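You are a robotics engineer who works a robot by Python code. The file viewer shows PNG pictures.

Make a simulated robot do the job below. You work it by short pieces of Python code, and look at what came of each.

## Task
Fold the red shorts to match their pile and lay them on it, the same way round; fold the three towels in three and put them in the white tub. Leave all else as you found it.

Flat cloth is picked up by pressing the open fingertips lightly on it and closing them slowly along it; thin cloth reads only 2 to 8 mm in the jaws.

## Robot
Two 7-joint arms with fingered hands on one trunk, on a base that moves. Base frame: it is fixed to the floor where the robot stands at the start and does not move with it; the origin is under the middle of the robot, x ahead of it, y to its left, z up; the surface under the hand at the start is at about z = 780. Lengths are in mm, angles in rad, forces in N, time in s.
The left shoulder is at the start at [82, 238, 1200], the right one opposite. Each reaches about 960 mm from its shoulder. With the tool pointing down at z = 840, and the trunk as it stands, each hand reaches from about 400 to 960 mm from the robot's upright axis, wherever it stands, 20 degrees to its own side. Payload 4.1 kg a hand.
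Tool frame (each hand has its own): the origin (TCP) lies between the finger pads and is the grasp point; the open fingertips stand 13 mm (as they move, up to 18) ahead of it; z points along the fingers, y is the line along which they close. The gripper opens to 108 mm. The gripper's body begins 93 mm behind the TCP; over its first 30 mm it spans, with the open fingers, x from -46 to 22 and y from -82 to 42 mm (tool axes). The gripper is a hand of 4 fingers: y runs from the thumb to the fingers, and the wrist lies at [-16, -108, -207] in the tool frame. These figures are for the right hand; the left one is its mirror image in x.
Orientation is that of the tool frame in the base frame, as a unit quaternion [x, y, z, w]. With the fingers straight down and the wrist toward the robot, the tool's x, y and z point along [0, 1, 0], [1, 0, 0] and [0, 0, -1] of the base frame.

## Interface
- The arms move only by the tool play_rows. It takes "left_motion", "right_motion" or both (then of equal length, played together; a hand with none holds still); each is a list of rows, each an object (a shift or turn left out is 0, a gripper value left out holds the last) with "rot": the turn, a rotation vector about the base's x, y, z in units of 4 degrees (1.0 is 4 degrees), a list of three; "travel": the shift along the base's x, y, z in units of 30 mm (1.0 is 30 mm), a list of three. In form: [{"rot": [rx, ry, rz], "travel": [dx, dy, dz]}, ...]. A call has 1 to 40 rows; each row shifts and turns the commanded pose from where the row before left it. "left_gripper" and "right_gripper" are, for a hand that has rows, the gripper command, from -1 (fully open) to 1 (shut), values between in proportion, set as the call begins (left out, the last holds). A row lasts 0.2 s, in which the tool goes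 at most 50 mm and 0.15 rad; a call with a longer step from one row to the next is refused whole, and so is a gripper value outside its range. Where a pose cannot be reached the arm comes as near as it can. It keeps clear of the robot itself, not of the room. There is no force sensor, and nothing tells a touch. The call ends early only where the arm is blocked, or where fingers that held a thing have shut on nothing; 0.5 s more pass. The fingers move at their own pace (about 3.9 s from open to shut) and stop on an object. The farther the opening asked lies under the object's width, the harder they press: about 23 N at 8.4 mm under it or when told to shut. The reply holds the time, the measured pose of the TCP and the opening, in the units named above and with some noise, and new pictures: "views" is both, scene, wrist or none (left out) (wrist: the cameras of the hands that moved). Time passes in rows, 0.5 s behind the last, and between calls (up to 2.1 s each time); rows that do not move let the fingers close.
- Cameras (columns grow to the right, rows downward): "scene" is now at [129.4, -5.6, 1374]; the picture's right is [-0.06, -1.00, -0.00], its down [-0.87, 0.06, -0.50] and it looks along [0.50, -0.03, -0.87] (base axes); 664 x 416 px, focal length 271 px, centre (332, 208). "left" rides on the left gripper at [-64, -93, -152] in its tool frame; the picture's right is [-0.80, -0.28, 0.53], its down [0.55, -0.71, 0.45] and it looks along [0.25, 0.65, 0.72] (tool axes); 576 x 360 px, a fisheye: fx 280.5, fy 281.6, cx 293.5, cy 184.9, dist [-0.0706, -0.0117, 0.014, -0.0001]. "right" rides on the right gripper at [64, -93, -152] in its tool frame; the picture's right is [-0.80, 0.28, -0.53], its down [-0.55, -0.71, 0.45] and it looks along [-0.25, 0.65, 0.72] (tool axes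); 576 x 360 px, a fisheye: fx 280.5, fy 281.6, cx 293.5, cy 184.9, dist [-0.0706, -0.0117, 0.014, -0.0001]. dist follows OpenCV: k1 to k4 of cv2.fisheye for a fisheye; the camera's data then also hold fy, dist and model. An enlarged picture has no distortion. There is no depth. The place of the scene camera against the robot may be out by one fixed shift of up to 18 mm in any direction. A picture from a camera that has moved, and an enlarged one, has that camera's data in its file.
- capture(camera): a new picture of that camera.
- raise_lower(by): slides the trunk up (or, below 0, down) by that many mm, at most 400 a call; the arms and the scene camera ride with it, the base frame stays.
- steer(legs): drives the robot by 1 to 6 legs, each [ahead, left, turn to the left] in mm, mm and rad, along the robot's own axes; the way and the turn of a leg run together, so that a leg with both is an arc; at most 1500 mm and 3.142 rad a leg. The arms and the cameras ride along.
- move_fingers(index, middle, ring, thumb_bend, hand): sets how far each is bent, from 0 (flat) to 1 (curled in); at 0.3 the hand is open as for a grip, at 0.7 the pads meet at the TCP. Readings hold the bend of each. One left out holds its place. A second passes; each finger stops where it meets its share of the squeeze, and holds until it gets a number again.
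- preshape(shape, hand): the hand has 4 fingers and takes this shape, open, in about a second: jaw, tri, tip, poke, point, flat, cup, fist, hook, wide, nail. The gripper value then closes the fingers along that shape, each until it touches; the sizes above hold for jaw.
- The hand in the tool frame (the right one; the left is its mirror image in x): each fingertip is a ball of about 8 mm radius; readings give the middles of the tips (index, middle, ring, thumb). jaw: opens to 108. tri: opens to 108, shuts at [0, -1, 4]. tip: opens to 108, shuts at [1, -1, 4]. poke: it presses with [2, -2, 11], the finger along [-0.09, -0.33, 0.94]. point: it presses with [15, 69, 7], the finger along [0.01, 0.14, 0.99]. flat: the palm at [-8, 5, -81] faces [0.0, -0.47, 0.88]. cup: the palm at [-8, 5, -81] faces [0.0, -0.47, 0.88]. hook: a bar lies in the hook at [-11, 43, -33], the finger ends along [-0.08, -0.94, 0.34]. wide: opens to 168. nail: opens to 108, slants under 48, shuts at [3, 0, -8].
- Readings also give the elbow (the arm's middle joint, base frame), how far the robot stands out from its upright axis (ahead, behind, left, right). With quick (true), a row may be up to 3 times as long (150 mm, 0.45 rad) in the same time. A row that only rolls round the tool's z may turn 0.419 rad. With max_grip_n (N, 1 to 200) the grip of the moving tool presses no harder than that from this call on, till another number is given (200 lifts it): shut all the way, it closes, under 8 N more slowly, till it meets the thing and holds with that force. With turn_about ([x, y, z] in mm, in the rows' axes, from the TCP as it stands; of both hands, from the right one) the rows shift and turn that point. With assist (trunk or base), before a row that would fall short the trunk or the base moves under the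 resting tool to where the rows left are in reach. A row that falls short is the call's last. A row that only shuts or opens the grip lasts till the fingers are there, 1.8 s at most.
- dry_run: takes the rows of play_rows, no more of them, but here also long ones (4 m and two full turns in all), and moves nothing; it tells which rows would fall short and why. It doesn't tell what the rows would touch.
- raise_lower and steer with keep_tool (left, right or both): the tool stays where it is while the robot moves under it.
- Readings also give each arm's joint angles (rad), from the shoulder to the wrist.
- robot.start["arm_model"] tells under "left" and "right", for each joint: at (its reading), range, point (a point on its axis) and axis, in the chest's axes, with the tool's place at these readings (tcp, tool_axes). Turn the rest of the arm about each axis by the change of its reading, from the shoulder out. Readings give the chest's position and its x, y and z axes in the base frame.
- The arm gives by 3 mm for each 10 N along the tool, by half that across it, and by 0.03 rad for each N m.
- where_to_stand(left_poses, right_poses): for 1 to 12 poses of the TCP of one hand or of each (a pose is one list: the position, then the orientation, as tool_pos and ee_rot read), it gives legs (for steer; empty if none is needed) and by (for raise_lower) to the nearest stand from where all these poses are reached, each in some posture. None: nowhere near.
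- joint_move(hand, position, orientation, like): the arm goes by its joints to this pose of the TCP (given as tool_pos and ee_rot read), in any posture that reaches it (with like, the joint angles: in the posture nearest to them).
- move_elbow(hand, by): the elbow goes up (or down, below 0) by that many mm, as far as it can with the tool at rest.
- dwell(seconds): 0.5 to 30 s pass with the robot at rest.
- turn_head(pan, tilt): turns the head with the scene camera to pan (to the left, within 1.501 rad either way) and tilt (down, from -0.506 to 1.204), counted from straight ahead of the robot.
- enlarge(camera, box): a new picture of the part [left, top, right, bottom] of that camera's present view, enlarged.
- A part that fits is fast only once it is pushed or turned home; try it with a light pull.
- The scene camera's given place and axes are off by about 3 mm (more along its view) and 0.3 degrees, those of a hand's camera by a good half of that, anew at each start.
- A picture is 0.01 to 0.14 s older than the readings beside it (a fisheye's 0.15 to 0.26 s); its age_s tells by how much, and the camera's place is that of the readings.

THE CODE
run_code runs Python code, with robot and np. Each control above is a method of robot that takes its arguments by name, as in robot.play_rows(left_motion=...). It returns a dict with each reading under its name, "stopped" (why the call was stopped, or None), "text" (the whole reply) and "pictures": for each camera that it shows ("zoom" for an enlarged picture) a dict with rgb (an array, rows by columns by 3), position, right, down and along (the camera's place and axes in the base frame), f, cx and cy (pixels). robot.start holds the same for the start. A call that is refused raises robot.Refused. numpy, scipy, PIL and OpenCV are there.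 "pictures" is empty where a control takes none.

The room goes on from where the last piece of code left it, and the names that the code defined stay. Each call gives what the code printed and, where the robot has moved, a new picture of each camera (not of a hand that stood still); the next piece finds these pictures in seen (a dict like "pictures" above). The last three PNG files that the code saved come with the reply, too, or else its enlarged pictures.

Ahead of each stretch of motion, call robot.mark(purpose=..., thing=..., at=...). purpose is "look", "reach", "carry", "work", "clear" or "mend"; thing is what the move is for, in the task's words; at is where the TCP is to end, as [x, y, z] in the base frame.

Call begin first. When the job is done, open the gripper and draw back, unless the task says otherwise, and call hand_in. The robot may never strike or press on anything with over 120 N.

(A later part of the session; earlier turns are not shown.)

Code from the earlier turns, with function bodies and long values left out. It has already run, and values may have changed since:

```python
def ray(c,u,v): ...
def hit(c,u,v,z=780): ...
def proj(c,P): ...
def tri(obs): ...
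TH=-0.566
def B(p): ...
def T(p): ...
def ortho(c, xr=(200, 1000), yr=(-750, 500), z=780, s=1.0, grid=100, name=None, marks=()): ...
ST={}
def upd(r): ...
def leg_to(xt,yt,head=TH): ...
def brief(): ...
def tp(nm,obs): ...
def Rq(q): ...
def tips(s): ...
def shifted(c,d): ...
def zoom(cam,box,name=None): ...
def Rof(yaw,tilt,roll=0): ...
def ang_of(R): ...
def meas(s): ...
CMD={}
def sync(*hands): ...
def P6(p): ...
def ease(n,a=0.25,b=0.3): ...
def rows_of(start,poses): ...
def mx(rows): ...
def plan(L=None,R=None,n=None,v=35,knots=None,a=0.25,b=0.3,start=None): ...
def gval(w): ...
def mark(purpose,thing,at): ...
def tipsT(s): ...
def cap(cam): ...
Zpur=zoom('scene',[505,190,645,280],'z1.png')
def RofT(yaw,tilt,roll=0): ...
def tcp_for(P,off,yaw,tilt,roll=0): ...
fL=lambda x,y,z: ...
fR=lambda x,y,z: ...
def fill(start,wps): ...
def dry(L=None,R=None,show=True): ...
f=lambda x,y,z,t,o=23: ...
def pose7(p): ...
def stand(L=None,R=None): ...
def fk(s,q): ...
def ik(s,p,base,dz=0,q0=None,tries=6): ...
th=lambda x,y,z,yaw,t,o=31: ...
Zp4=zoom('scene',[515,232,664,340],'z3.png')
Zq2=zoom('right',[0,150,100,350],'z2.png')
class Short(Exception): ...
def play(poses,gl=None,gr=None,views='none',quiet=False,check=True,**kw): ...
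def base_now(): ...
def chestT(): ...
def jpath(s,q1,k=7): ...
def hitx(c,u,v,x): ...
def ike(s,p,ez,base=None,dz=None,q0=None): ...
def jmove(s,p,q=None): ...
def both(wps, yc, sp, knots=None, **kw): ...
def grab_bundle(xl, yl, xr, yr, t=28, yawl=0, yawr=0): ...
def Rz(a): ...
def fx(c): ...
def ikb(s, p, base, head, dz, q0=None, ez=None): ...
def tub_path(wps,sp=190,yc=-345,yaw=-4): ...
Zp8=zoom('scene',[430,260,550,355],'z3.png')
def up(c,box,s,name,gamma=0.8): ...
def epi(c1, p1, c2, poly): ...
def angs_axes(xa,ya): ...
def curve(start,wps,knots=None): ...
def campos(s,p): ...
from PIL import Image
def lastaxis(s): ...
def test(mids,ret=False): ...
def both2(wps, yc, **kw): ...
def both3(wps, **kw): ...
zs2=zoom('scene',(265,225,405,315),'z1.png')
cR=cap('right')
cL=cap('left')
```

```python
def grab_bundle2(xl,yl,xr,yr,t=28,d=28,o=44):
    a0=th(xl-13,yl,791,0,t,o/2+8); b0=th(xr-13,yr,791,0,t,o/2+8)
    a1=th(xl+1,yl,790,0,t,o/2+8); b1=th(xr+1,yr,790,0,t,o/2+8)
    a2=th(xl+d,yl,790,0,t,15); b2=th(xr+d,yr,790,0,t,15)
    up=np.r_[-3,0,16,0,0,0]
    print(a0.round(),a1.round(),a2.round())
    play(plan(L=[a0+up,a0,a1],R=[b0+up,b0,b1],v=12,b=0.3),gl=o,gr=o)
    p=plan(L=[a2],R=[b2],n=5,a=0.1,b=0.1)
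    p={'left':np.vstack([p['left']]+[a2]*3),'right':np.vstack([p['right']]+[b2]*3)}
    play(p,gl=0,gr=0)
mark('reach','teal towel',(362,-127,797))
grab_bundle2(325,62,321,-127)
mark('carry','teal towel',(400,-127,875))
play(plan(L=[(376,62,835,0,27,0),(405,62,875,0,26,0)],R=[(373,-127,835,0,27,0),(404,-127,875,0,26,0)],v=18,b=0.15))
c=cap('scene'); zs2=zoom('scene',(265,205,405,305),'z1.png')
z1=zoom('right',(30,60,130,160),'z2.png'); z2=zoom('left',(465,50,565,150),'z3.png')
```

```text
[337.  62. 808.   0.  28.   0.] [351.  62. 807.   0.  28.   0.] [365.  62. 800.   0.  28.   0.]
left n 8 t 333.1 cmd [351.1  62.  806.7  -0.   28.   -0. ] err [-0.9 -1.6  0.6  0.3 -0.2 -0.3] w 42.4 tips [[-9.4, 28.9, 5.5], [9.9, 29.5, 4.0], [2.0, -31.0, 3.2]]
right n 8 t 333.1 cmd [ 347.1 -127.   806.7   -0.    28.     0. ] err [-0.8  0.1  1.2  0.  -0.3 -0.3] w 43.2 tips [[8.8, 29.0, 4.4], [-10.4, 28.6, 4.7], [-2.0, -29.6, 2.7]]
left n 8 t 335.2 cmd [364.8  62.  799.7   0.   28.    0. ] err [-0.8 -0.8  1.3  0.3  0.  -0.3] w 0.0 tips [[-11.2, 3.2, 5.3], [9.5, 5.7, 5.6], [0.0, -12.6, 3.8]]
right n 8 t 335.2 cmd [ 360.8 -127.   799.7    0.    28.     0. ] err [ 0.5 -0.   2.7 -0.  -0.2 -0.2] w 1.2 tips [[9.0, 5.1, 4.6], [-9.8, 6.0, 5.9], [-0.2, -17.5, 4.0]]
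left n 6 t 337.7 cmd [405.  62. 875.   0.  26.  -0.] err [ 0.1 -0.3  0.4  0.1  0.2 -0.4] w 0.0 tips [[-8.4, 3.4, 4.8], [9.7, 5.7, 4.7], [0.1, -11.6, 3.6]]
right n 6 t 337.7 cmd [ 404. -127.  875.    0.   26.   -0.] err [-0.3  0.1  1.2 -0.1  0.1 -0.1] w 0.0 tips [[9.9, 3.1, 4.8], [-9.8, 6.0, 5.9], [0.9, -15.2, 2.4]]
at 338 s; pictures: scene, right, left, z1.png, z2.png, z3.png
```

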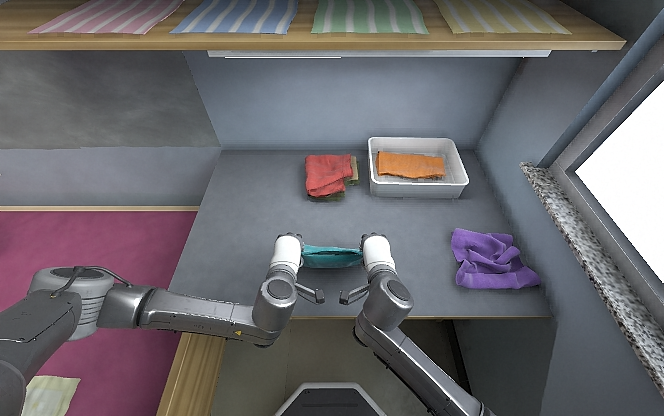

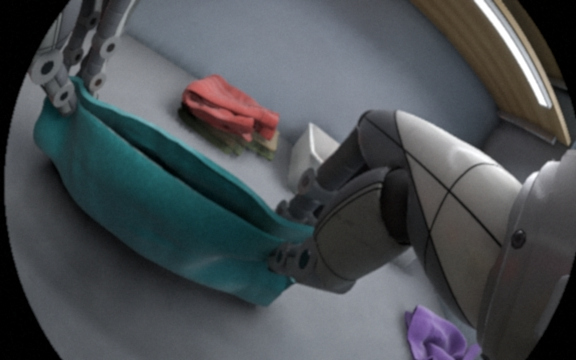

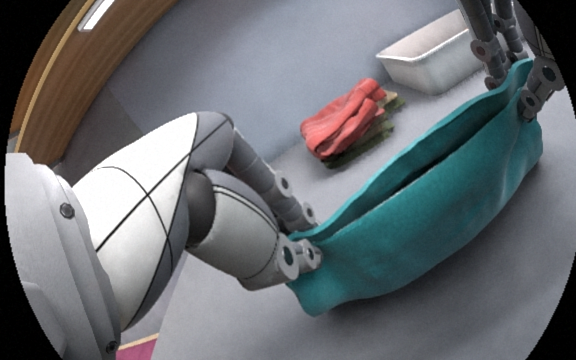

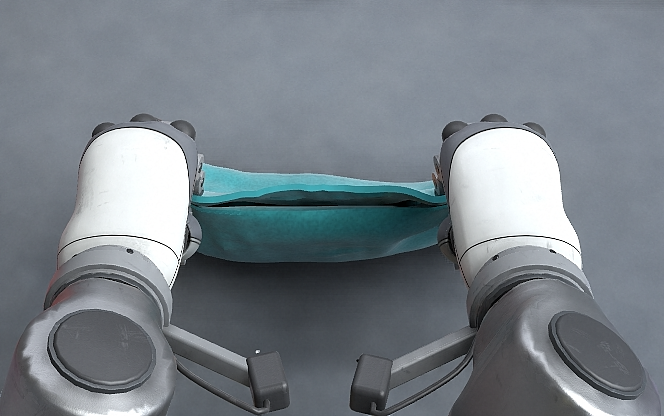

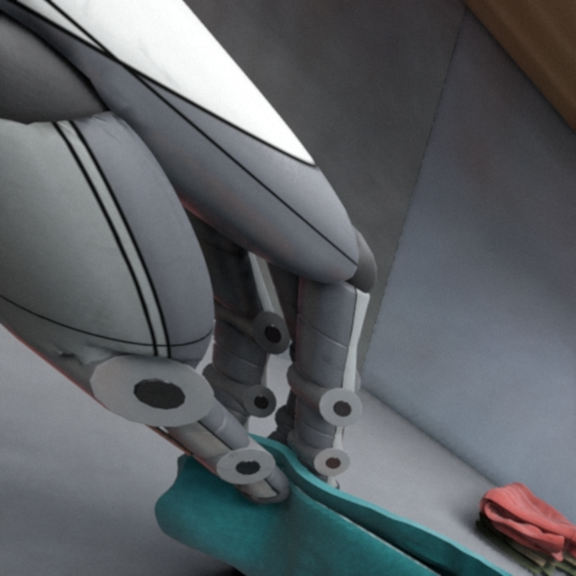

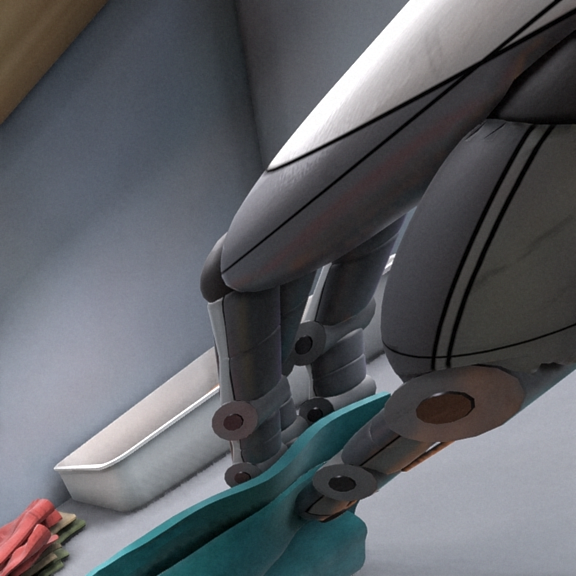

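```python
def pre_steer(p,b1,h1):
    # pose p (T) wanted after the base goes to b1 with heading h1 (deg, T frame) -> pose now
    b0,_=base_now(); h0=np.degrees(ST['base_heading']-TH) if 'base_heading' in ST else 0
    a=np.radians(h0-h1); Rz=np.array([[np.cos(a),-np.sin(a)],[np.sin(a),np.cos(a)]])
    q=np.array(p,float); q[:2]=np.array(b0[:2])+Rz@(q[:2]-np.array(b1)); q[3]+=h0-h1; return q
print([k for k in ST.keys() if 'base' in k or 'head' in k], base_now())
Lt,Rt=tub_path([(815,1005,25)],sp=189)
pl=pre_steer(Lt[0],(108,-20),-11); pr=pre_steer(Rt[0],(108,-20),-11)
print(pl,pr)
P=plan(L=[(440,50,955,0,25,0),(530,-10,1003,3,25,0),pl],R=[(442,-139,955,0,25,0),(545,-198,1003,3,25,0),pr],v=30,a=0.15)
print(len(P['left']),np.linalg.norm(P['left'][:,:3]-P['right'][:,:3],axis=1).round())
print(robot.dry_run(left_motion=rows_of(CMD['left'],P['left']),right_motion=rows_of(CMD['right'],P['right']))['text'][:300])
print(leg_to(108,-20,TH-np.radians(11)))
```

```text
['robot x, y, heading', 'head pan, tilt'] ((np.float64(-108.92119272714017), np.float64(-23.52122944244379)), np.float64(158.20000000000005))
[ 631.52 -114.41 1005.      7.     25.      0.  ] [ 662.68 -300.89 1005.      7.     25.      0.  ]
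17 [189. 189. 190. 190. 190. 191. 190. 190. 190. 189. 189. 189. 189. 189. 189. 189. 189.]
every row is in reach
left fingertips at the last pose, as now bent (base frame): [[472.0, -446.0, 1002.0], [482.0, -431.0, 1003.0], [484.0, -411.0, 1004.0], [463.0, -432.0, 996.0]]
right fingertips at the last pose, as now bent (base frame): [[406.0, -602.0, 1003.0], [400.0, -622.0, 1003.0], [387.0
[215.5753928317758, 22.8858829767973, -0.19398621771937619]
at 338 s; pictures: scene
```

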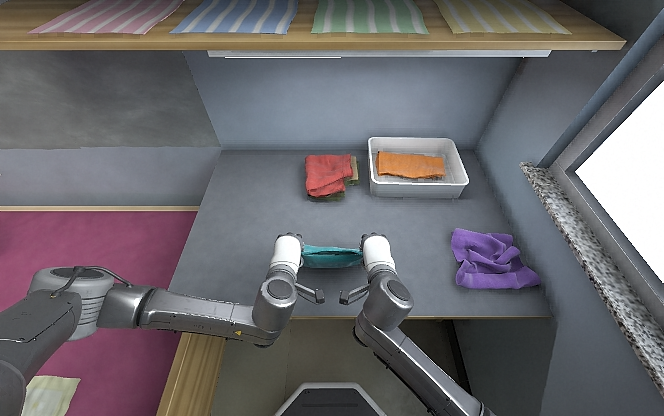

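```python
mark('carry','teal towel',(797,-440,829))
play(P)
print(brief())
b0,_=base_now()
for s in('left','right'):
    e=T(np.array(ST[s+'_elbow'])); a=np.radians(-11); Rz=np.array([[np.cos(a),-np.sin(a)],[np.sin(a),np.cos(a)]])
    print(s,'elbow after',(np.array([108,-20])+Rz@(e[:2]-np.array(b0))).round(),e[2].round())
```

```text
left n 17 t 342.4 cmd [ 631.5 -114.4 1005.     7.    25.     0. ] err [-0.3  0.1  0.2 -0.1  0.1 -0.1] w 0.0 tips [[-8.4, 3.4, 4.8], [9.7, 5.7, 4.7], [0.1, -11.6, 3.6]]
right n 17 t 342.4 cmd [ 662.7 -300.9 1005.     7.    25.     0. ] err [-0.7 -0.   1.3 -0.3 -0.1  0.2] w 0.0 tips [[9.9, 3.1, 4.8], [-10.4, 4.5, 6.0], [0.9, -15.2, 2.4]]
t 342.4 stopped None base(T) [-108.  -22.] head 0.002 chest z 1355.0
left T [ 631.2 -114.3 1005.2] w 0.0 elbow [ 314.  194. 1176.] q [1.07, 0.185, -1.393, 1.314, -0.019, -1.393, 1.723]
right T [ 662.  -300.9 1006.3] w 0.0 elbow [ 163. -450. 1083.] q [0.468, 0.602, -0.489, 1.627, 0.175, -0.792, 0.658]
None
left elbow after [562. 115.] 1176.0
right elbow after [ 291. -488.] 1083.0
at 342 s; pictures: scene, right, left
```

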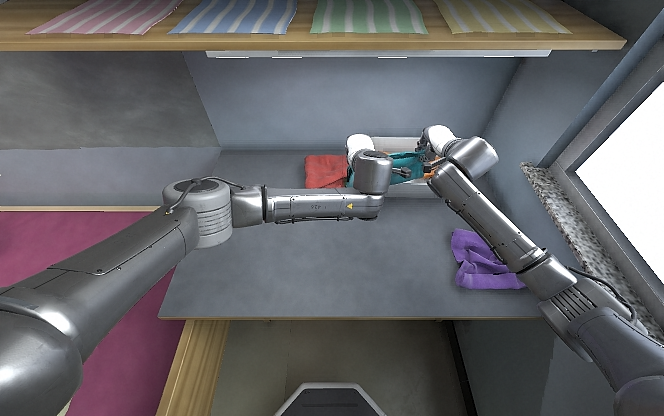

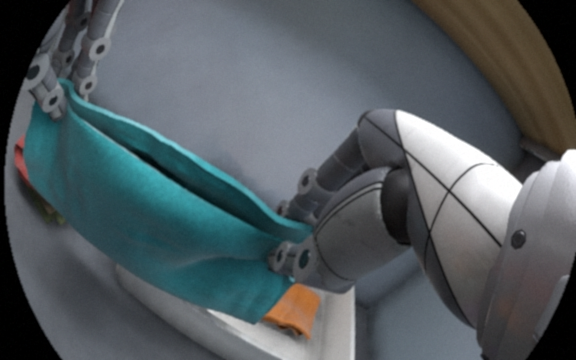

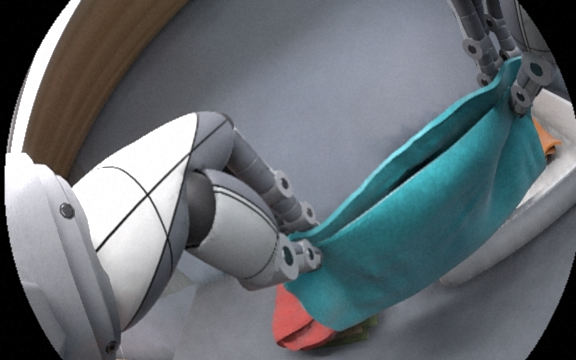

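```python
mark('carry','teal towel',(797,-440,829))
r=upd(robot.steer(legs=[[float(x) for x in leg_to(108,-20,TH-np.radians(11))]])); sync(); print(r['stopped']); print(brief()); print(CMD)
c=cap('scene'); cR=cap('right'); cL=cap('left')
Image.fromarray(cR['rgb']).resize((1152,720),Image.LANCZOS).save('r.png'); Image.fromarray(cL['rgb']).resize((1152,720),Image.LANCZOS).save('l.png')
```

```text
None
t 345.0 stopped None base(T) [106. -21.] head -0.194 chest z 1355.0
left T [ 814.6 -253.3 1005.2] w 0.0 elbow [ 563.  110. 1176.] q [1.07, 0.183, -1.393, 1.312, -0.019, -1.393, 1.723]
right T [ 809.  -441.8 1006. ] w 0.0 elbow [ 290. -492. 1083.] q [0.466, 0.602, -0.489, 1.627, 0.175, -0.789, 0.656]
None
{'left': array([ 814.55, -253.29, 1005.2 ,   -4.11,   25.05,   -0.07]), 'right': array([ 808.96, -441.78, 1006.  ,   -4.16,   24.9 ,    0.15])}
Traceback (most recent call last):
  File "code158", line 3, in <module>
    c=cap('scene'); cR=cap('right'); cL=cap('left')
  File "code14", line 5, in cap
    return fx(c) if cam=='scene' else c
           ~~^^^
  File "code104", line 3, in fx
    def fx(c): return shifted(c,Rz(ST['robot x, y, heading'][2])@DR)
                                ~~^^^^^^^^^^^^^^^^^^^^^^^^^^^^^^
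TypeError: 'numpy.ndarray' object is not callable
at 345 s; pictures: scene, right, left
```

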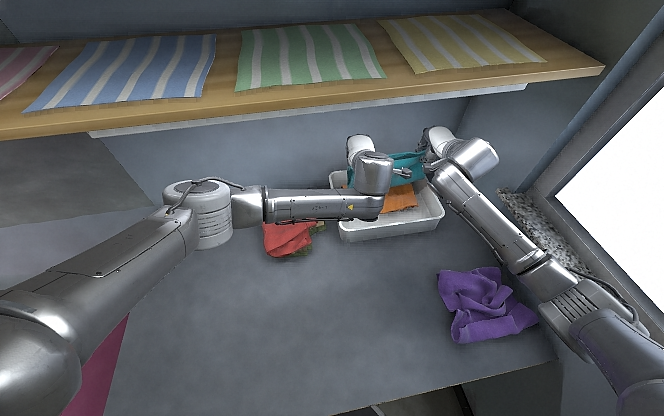

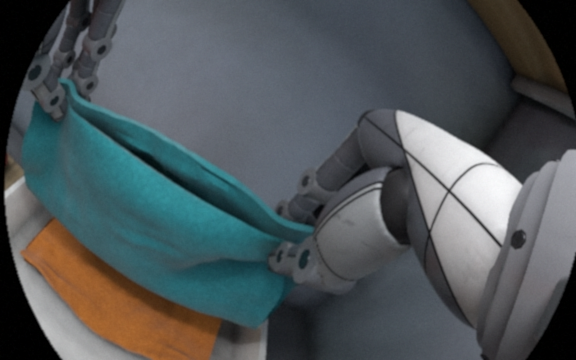

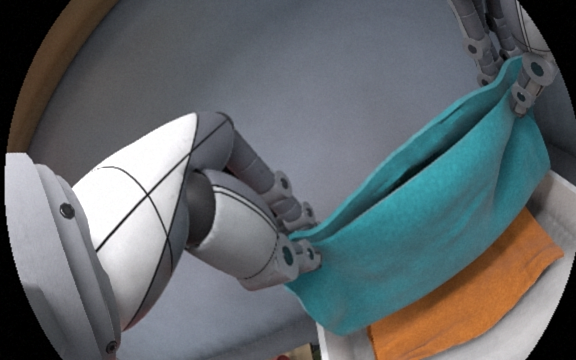

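```python
def Rz(a): return np.array([[np.cos(a),-np.sin(a),0],[np.sin(a),np.cos(a),0],[0,0,1]])
c=cap('scene'); cR=cap('right'); cL=cap('left')
Image.fromarray(cR['rgb']).resize((1152,720),Image.LANCZOS).save('r.png'); Image.fromarray(cL['rgb']).resize((1152,720),Image.LANCZOS).save('l.png')
tp('tealBL',[(cR,27,190),(cL,335,334)])
tp('tealBR',[(cR,255,326),(cL,548,172)])
tp('orNL',[(cR,21,256),(cL,378,359)])
for u,v in [(21,256),(53,220),(220,321)]: print(T(hit(cR,u,v,805)).round())
for u,v in [(564,254),(528,208),(369,326)]: print(T(hit(cL,u,v,805)).round())
```

```text
tealBL [ 807.7 -214.7  892.3] [3.4 3.4]
tealBR [ 798.4 -476.3  905.3] [3.3 3.3]
orNL [ 761.3 -245.8  875.5] [10. 10.]
[ 778. -217.  805.]
[ 854. -221.  805.]
[ 857. -480.  805.]
[ 756. -471.  805.]
[ 848. -486.  805.]
[ 859. -223.  805.]
at 345 s; pictures: r.png, l.png
```

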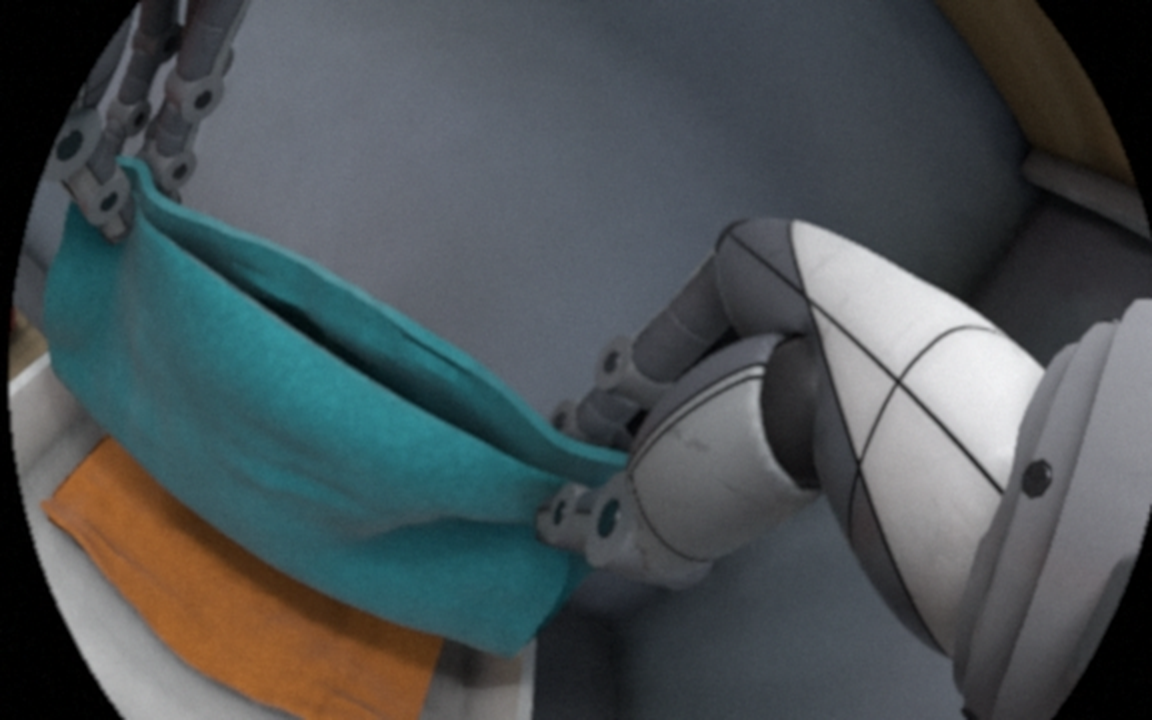

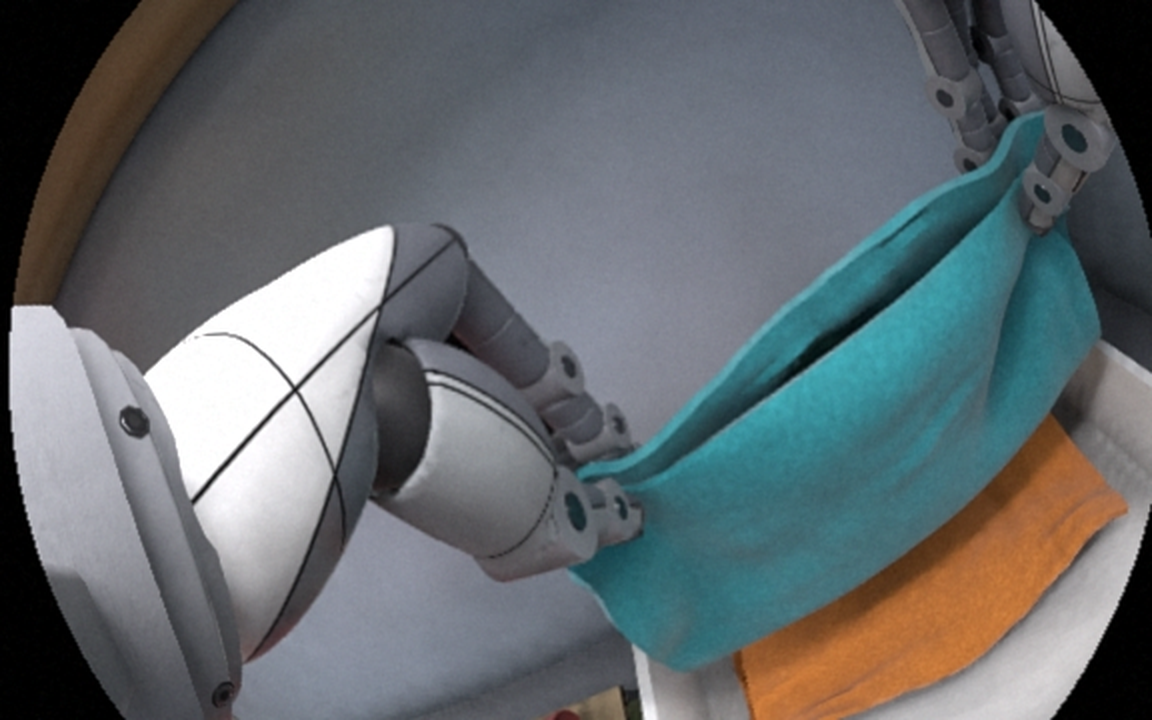

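```python
Lp,Rp=tub_path([(862,988,27),(888,945,28),(885,918,27),(848,877,23),(796,830,21)],sp=190,yc=-348)
mark('carry','teal towel',Rp[-1])
play(plan(L=Lp,R=Rp,v=20,a=.2,b=.25))
print(brief())
c=cap('scene'); cR=cap('right'); cL=cap('left')
Image.fromarray(cR['rgb']).resize((1152,720),Image.LANCZOS).save('r.png'); Image.fromarray(cL['rgb']).resize((1152,720),Image.LANCZOS).save('l.png')
```

```text
left n 18 t 349.3 cmd [ 798.5 -253.   830.    -4.    21.    -0. ] err [ 0.1 -0.1 -0.9  0.2  0.1 -0.2] w 0.0 tips [[-8.4, 3.4, 4.8], [9.7, 5.7, 4.7], [0.1, -11.6, 3.6]]
right n 18 t 349.3 cmd [ 793.5 -443.   830.    -4.    21.    -0. ] err [-0.1  0.6 -0.7 -0.   0.  -0. ] w 0.0 tips [[9.9, 3.1, 4.8], [-10.8, 5.4, 5.9], [-0.1, -15.0, 4.1]]
t 349.3 stopped None base(T) [106. -21.] head -0.194 chest z 1355.3
left T [ 798.6 -253.1  829.1] w 0.0 elbow [ 498.   65. 1112.] q [0.908, -0.014, -1.531, 0.803, -0.127, -1.061, 1.915]
right T [ 793.4 -442.4  829.3] w 0.0 elbow [ 280. -430. 1038.] q [0.389, 0.417, -0.487, 1.211, 0.049, -0.447, 0.595]
None
at 349 s; pictures: scene, right, left, r.png, l.png
```

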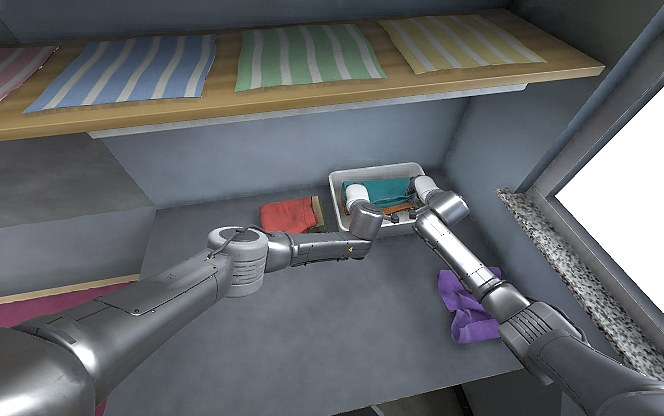

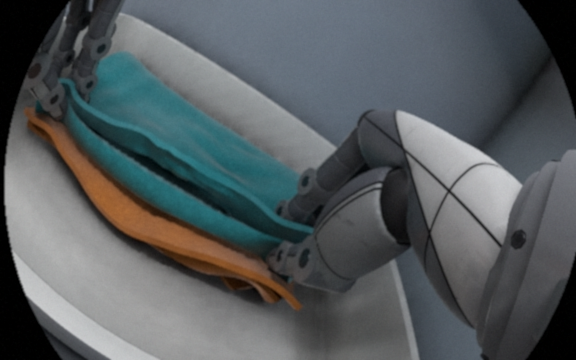

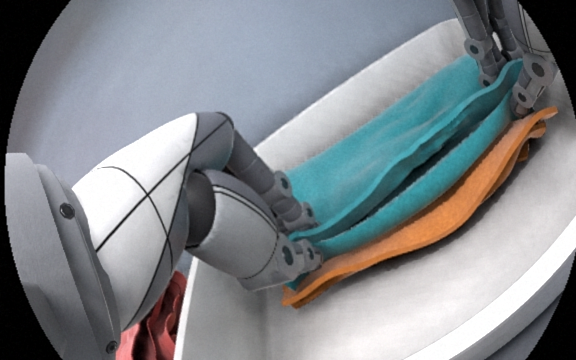

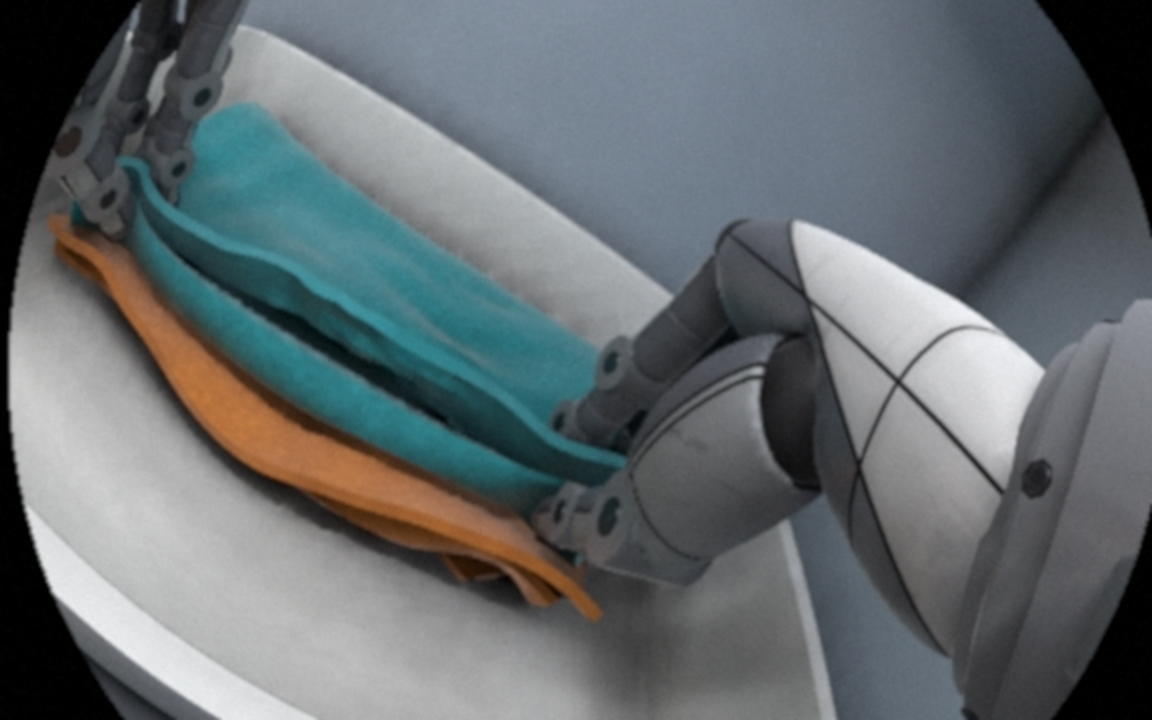

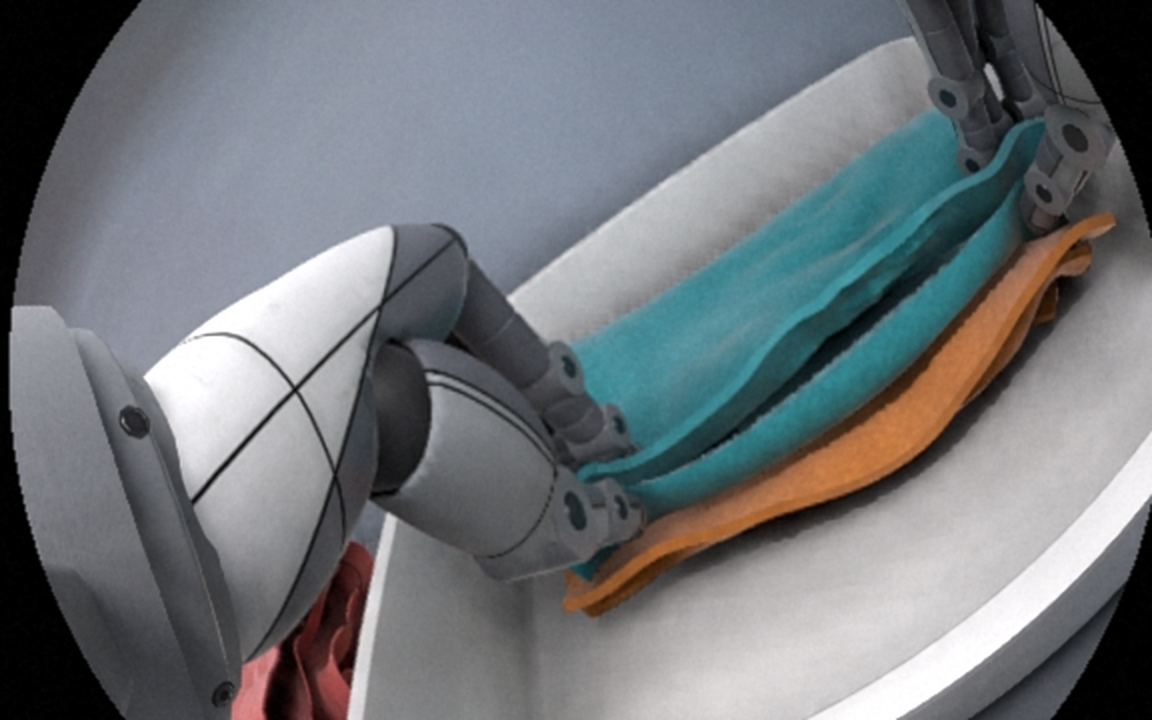

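```python
Lp,Rp=tub_path([(776,838,11),(759,842,7),(755,885,9),(745,945,14)],sp=190,yc=-348)
mark('clear','teal towel',Rp[-1])
L0,R0=tub_path([(793,834,17)],sp=190,yc=-348)
play(plan(L=L0,R=R0,n=5),gl=26,gr=26)
play(plan(L=Lp,R=Rp,v=20,a=.3,b=.3))
print(brief())
c=cap('scene'); cR=cap('right'); cL=cap('left')
Image.fromarray(cR['rgb']).resize((1152,720),Image.LANCZOS).save('r.png'); Image.fromarray(cL['rgb']).resize((1152,720),Image.LANCZOS).save('l.png')
Zp10=zoom('scene',(425,255,555,355),'z1.png')
```

```text
Traceback (most recent call last):
  File "code161", line 4, in <module>
    play(plan(L=L0,R=R0,n=5),gl=26,gr=26)
         ~~~~^^^^^^^^^^^^^^^
  File "code12", line 35, in plan
    cs={s:curve(st[s],w,knots) for s,w in(('left',L),('right',R)) if w is not None}
          ~~~~~^^^^^^^^^^^^^^^
  File "code121", line 6, in curve
    W=np.array([start]+fill(start,wps)); Ra=Rot.from_matrix([Rof(*w[3:]) for w in W])
                                                             ~~~^^^^^^^^
  File "code12", line 5, in Rof
    return RT@Rot.from_euler('ZYX',[yaw,-tilt,roll],degrees=True).as_matrix()@R0
           ~~~~~~~~~~~~~~~~~~~~~~~~~~~~~~~~~~~~~~~~~~~~~~~~~~~~~~~~~~~~~~~~~~^~~
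ValueError: matmul: Input operand 1 has a mismatch in its core dimension 0, with gufunc signature (n?,k),(k,m?)->(n?,m?) (size 1 is different from 3)
at 349 s; pictures: none, as the robot has not moved
```

```python
R0=np.array([[0,1,0],[1,0,0],[0,0,-1]],float).T
print(meas('left').round(1),CMD['left'],meas('right').round(1),CMD['right'])
assert np.abs(meas('left')-CMD['left']).max()<2
Lp,Rp=tub_path([(776,838,11),(759,842,7),(755,885,9),(745,945,14)],sp=190,yc=-348)
mark('clear','teal towel',Rp[-1])
La,Ra_=tub_path([(793,834,17)],sp=190,yc=-348)
play(plan(L=La,R=Ra_,n=5),gl=26,gr=26)
play(plan(L=Lp,R=Rp,v=20,a=.3,b=.3))
print(brief())
c=cap('scene'); cR=cap('right'); cL=cap('left')
Image.fromarray(cR['rgb']).resize((1152,720),Image.LANCZOS).save('r.png'); Image.fromarray(cL['rgb']).resize((1152,720),Image.LANCZOS).save('l.png')
Zp10=zoom('scene',(425,255,555,355),'z1.png')
```

```text
[ 798.6 -253.1  829.1   -3.8   21.1   -0.2] [ 798.5 -253.   830.    -4.    21.    -0. ] [ 793.4 -442.4  829.3   -4.    21.    -0. ] [ 793.5 -443.   830.    -4.    21.    -0. ]
left n 5 t 351.0 cmd [ 795.5 -253.   834.    -4.    17.    -0. ] err [ 1.   0.4 -0.5  0.2  0.1 -0.1] w 28.8 tips [[-9.6, 20.4, 4.5], [10.6, 21.0, 4.0], [1.3, -21.7, 2.6]]
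right n 5 t 351.0 cmd [ 790.5 -443.   834.    -4.    17.    -0. ] err [ 0.1 -0.1 -0.6  0.1 -0.  -0.3] w 26.8 tips [[8.1, 20.9, 4.8], [-10.4, 19.8, 4.2], [-0.6, -20.0, 2.7]]
left n 12 t 353.8 cmd [ 747.5 -253.   945.    -4.    14.    -0. ] err [-0.  -0.  -0.1  0.1 -0.  -0.1] w 28.4 tips [[-9.6, 20.4, 4.5], [10.6, 21.0, 4.0], [1.3, -21.7, 2.6]]
right n 12 t 353.8 cmd [ 742.5 -443.   945.    -4.    14.    -0. ] err [ 0.5  0.4 -0.2 -0.   0.1 -0.1] w 28.0 tips [[8.1, 20.9, 4.8], [-10.4, 19.8, 4.2], [-1.5, -22.4, 3.1]]
t 353.8 stopped None base(T) [106. -21.] head -0.194 chest z 1354.9
left T [ 747.5 -253.   944.9] w 28.4 elbow [ 539.  112. 1140.] q [0.965, 0.145, -1.365, 1.381, 0.063, -1.454, 1.681]
right T [ 743.  -442.6  944.8] w 28.0 elbow [ 252. -508. 1079.] q [0.377, 0.661, -0.531, 1.716, 0.274, -0.909, 0.641]
None
at 354 s; pictures: scene, right, left, r.png, l.png, z1.png
```

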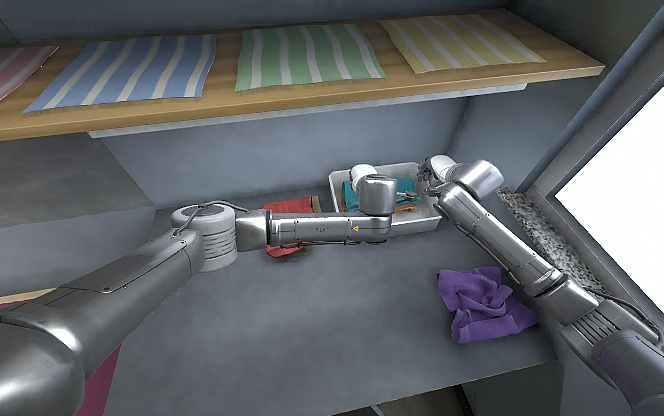

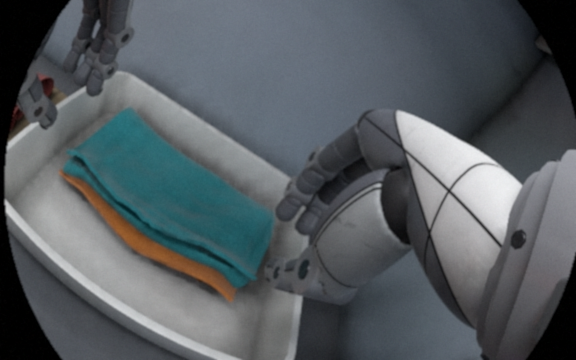

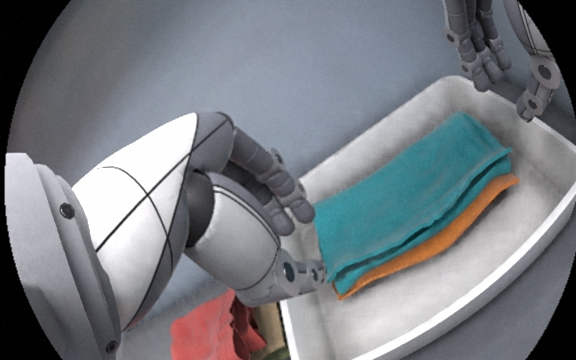

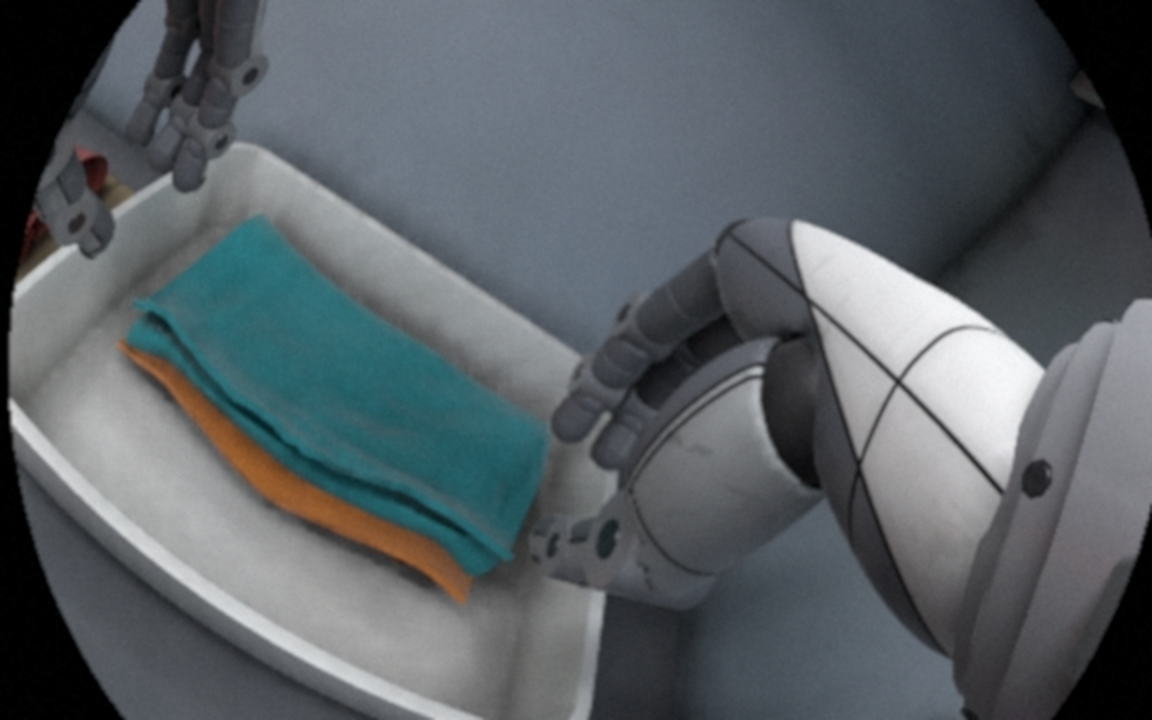

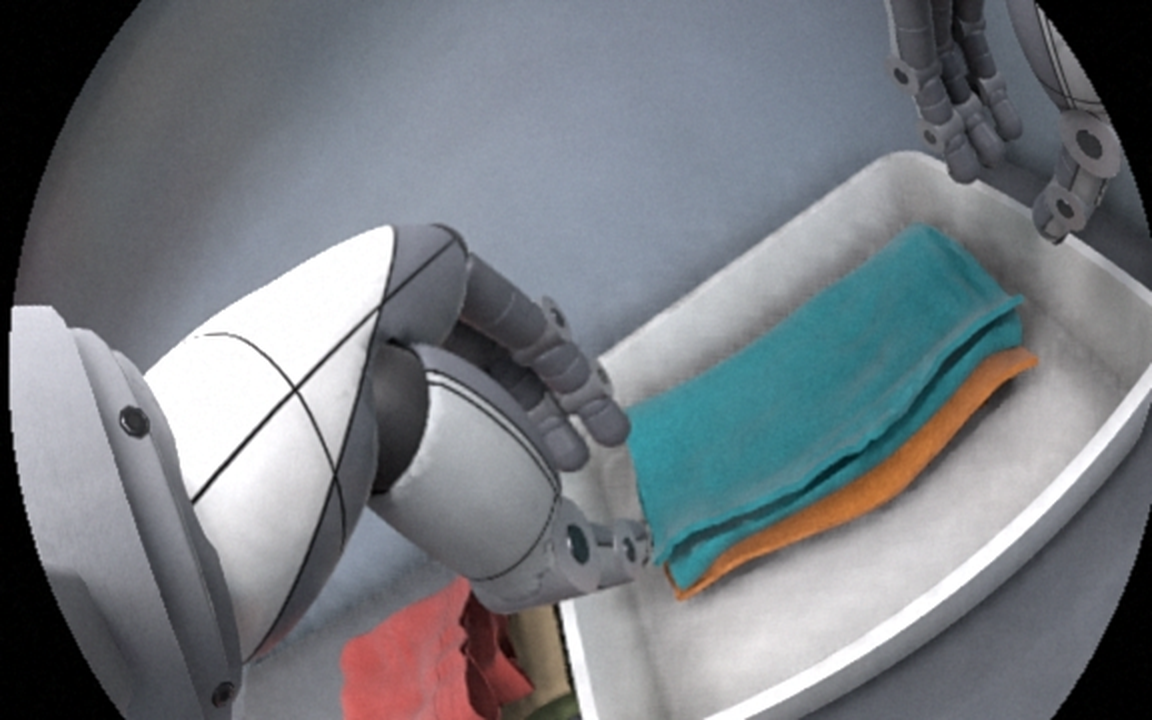

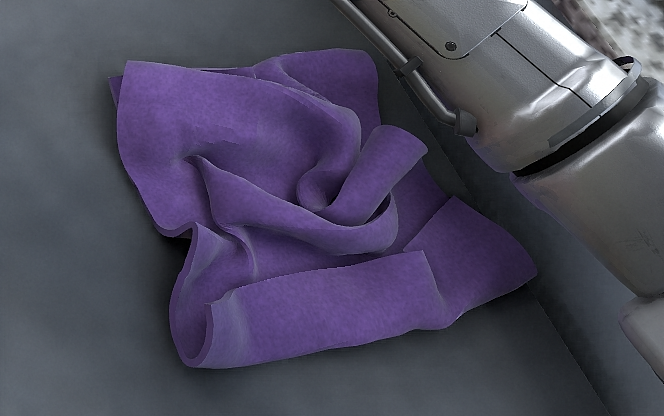

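```python
def upz(z,s,name):
    im=Image.fromarray(z['rgb']); a=np.asarray(im).astype(float); a=255*(a/255)**0.7
    Image.fromarray(a.astype(np.uint8)).resize((int(im.width*s),int(im.height*s)),Image.LANCZOS).save(name)
Zp11=zoom('scene',(445,295,545,355)); upz(Zp11,2,'z1.png')
Zp12=zoom('scene',(430,258,530,320)); upz(Zp12,2,'z2.png')
upz(Zpur,2,'z3.png')
print(T(Zp11['position']),T(Zpur['position']),T(Zp4['position']),T(Zp8['position']),T(Zq2['position']))
```

```text
[ 247.87  -61.97 1543.08] [  56.49   92.36 1384.18] [ 184.65   55.67 1383.28] [ 253.84  -59.74 1542.18] [ 389.71 -262.44 1082.2 ]
at 354 s; pictures: z1.png, z2.png, z3.png
```

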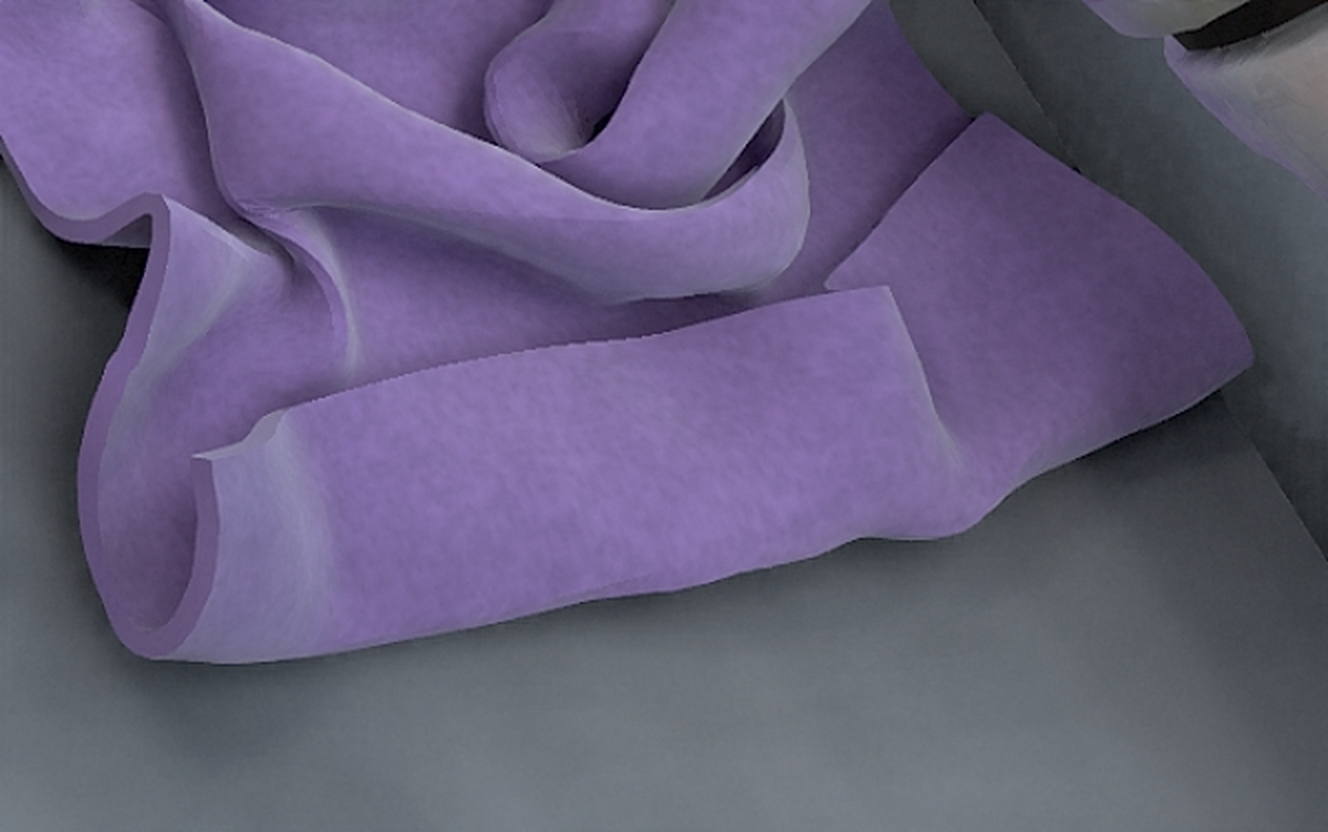

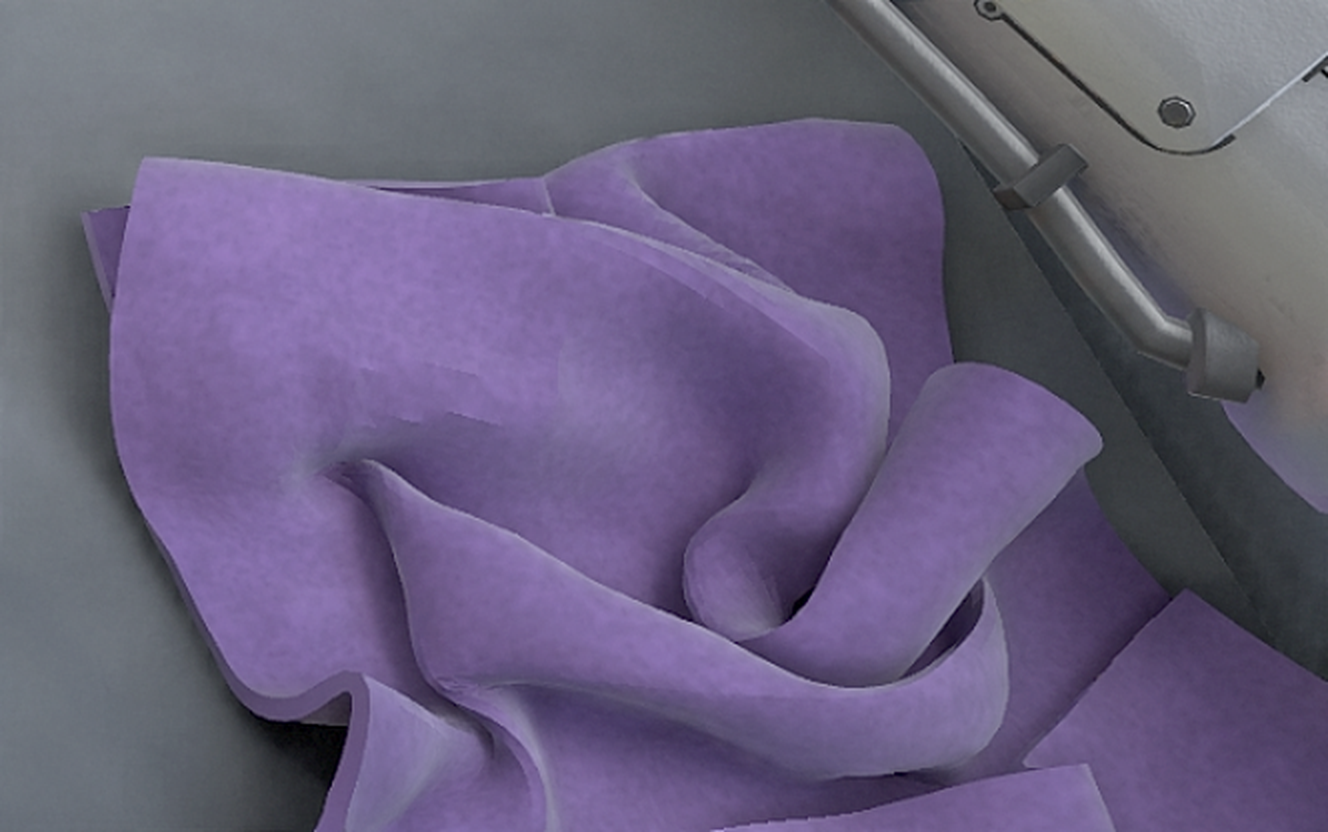

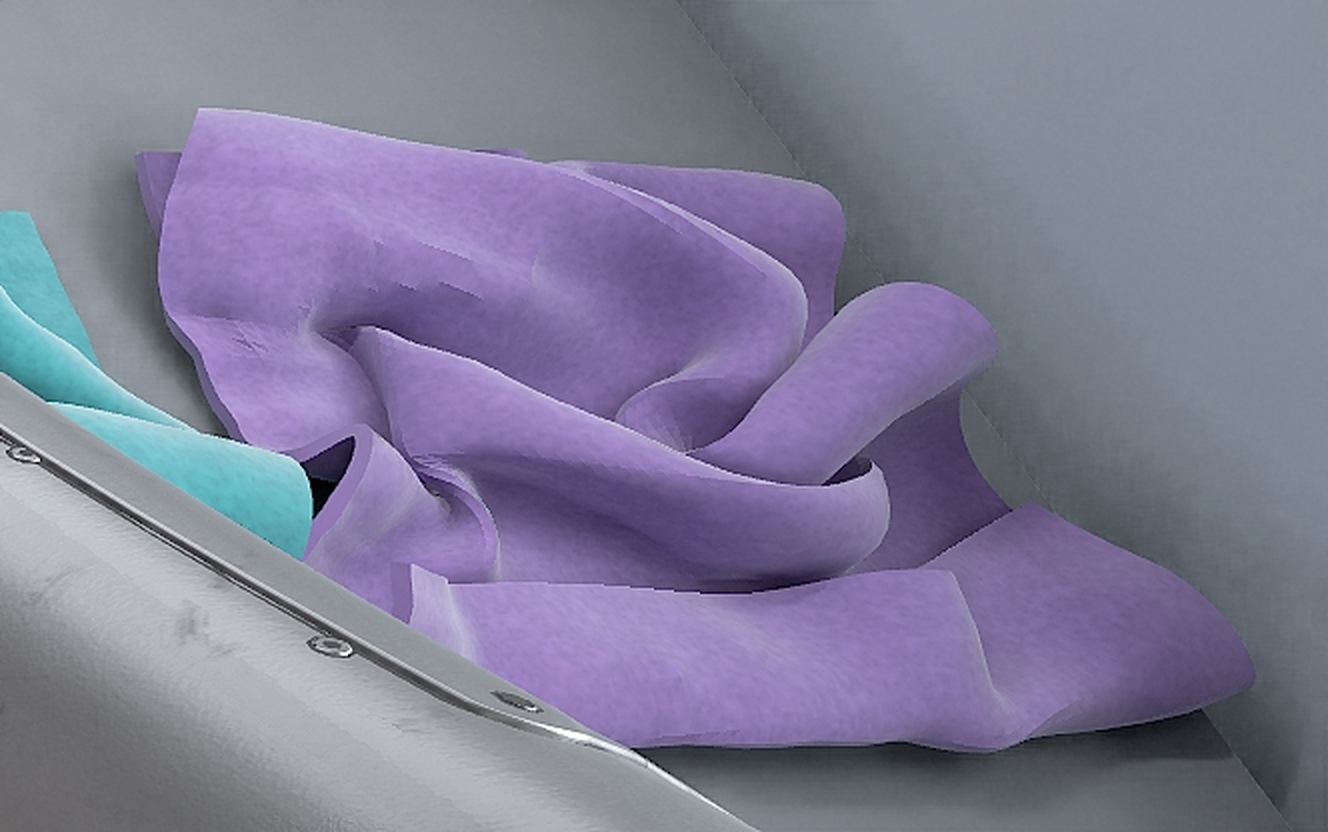

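```python
def t2(name,*obs):
    o=[(c_,u/2,v/2) for c_,u,v in obs]; tp(name,o)
t2('A',(Zp11,205,457),(Zpur,403,565))
t2('A2',(Zp11,280,410),(Zpur,450,583))
t2('pleat',(Zp11,888,287),(Zpur,953,572))
t2('Bc',(Zp11,988,114),(Zpur,1030,503))
t2('Rfold',(Zp11,1252,360),(Zpur,1253,680))
t2('pleatbase',(Zp11,965,480),(Zpur,997,705))
t2('FLb',(Zp12,82,214),(Zpur,137,154))
t2('FLt',(Zp12,143,158),(Zpur,198,109))
t2('hump',(Zp12,357,676),(Zpur,362,427))
t2('roll',(Zp12,1100,445),(Zpur,995,345))
t2('ridge',(Zp12,372,462),(Zpur,365,330))
for u,v,z in [(150,657,792),(400,640,792),(600,600,792),(830,285,810),(1252,360,805),(90,480,787)]: print((u,v),T(hit(Zp11,u/2,v/2,z)).round())
upz(Zq2,2,'z1.png'); upz(Zp4,2,'z2.png')
```

```text
A [ 363.8 -408.5  827.9] [1.4 1.4]
A2 [ 372.4 -439.4  803.6] [0.7 0.7]
pleat [ 369.1 -561.3  814.5] [1.7 1.7]
Bc [ 398.8 -613.1  798.8] [1.6 1.6]
Rfold [ 344.4 -631.   803.4] [1.5 1.5]
pleatbase [ 335.8 -559.9  805.6] [2.5 2.5]
FLb [ 523.1 -428.1  792.9] [1.4 1.4]
FLt [ 526.5 -438.3  810.2] [1.4 1.4]
hump [ 412.4 -428.9  815.5] [1.2 1.2]
roll [ 419.5 -580.3  843.9] [1.8 1.8]
ridge [ 457.5 -463.4  795.5] [1. 1.]
(150, 657) [ 337. -399.  792.]
(400, 640) [ 331. -448.  792.]
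(600, 600) [ 330. -489.  792.]
(830, 285) [ 371. -555.  810.]
(1252, 360) [ 343. -631.  805.]
(90, 480) [ 370. -405.  787.]
at 354 s; pictures: z1.png, z2.png
```

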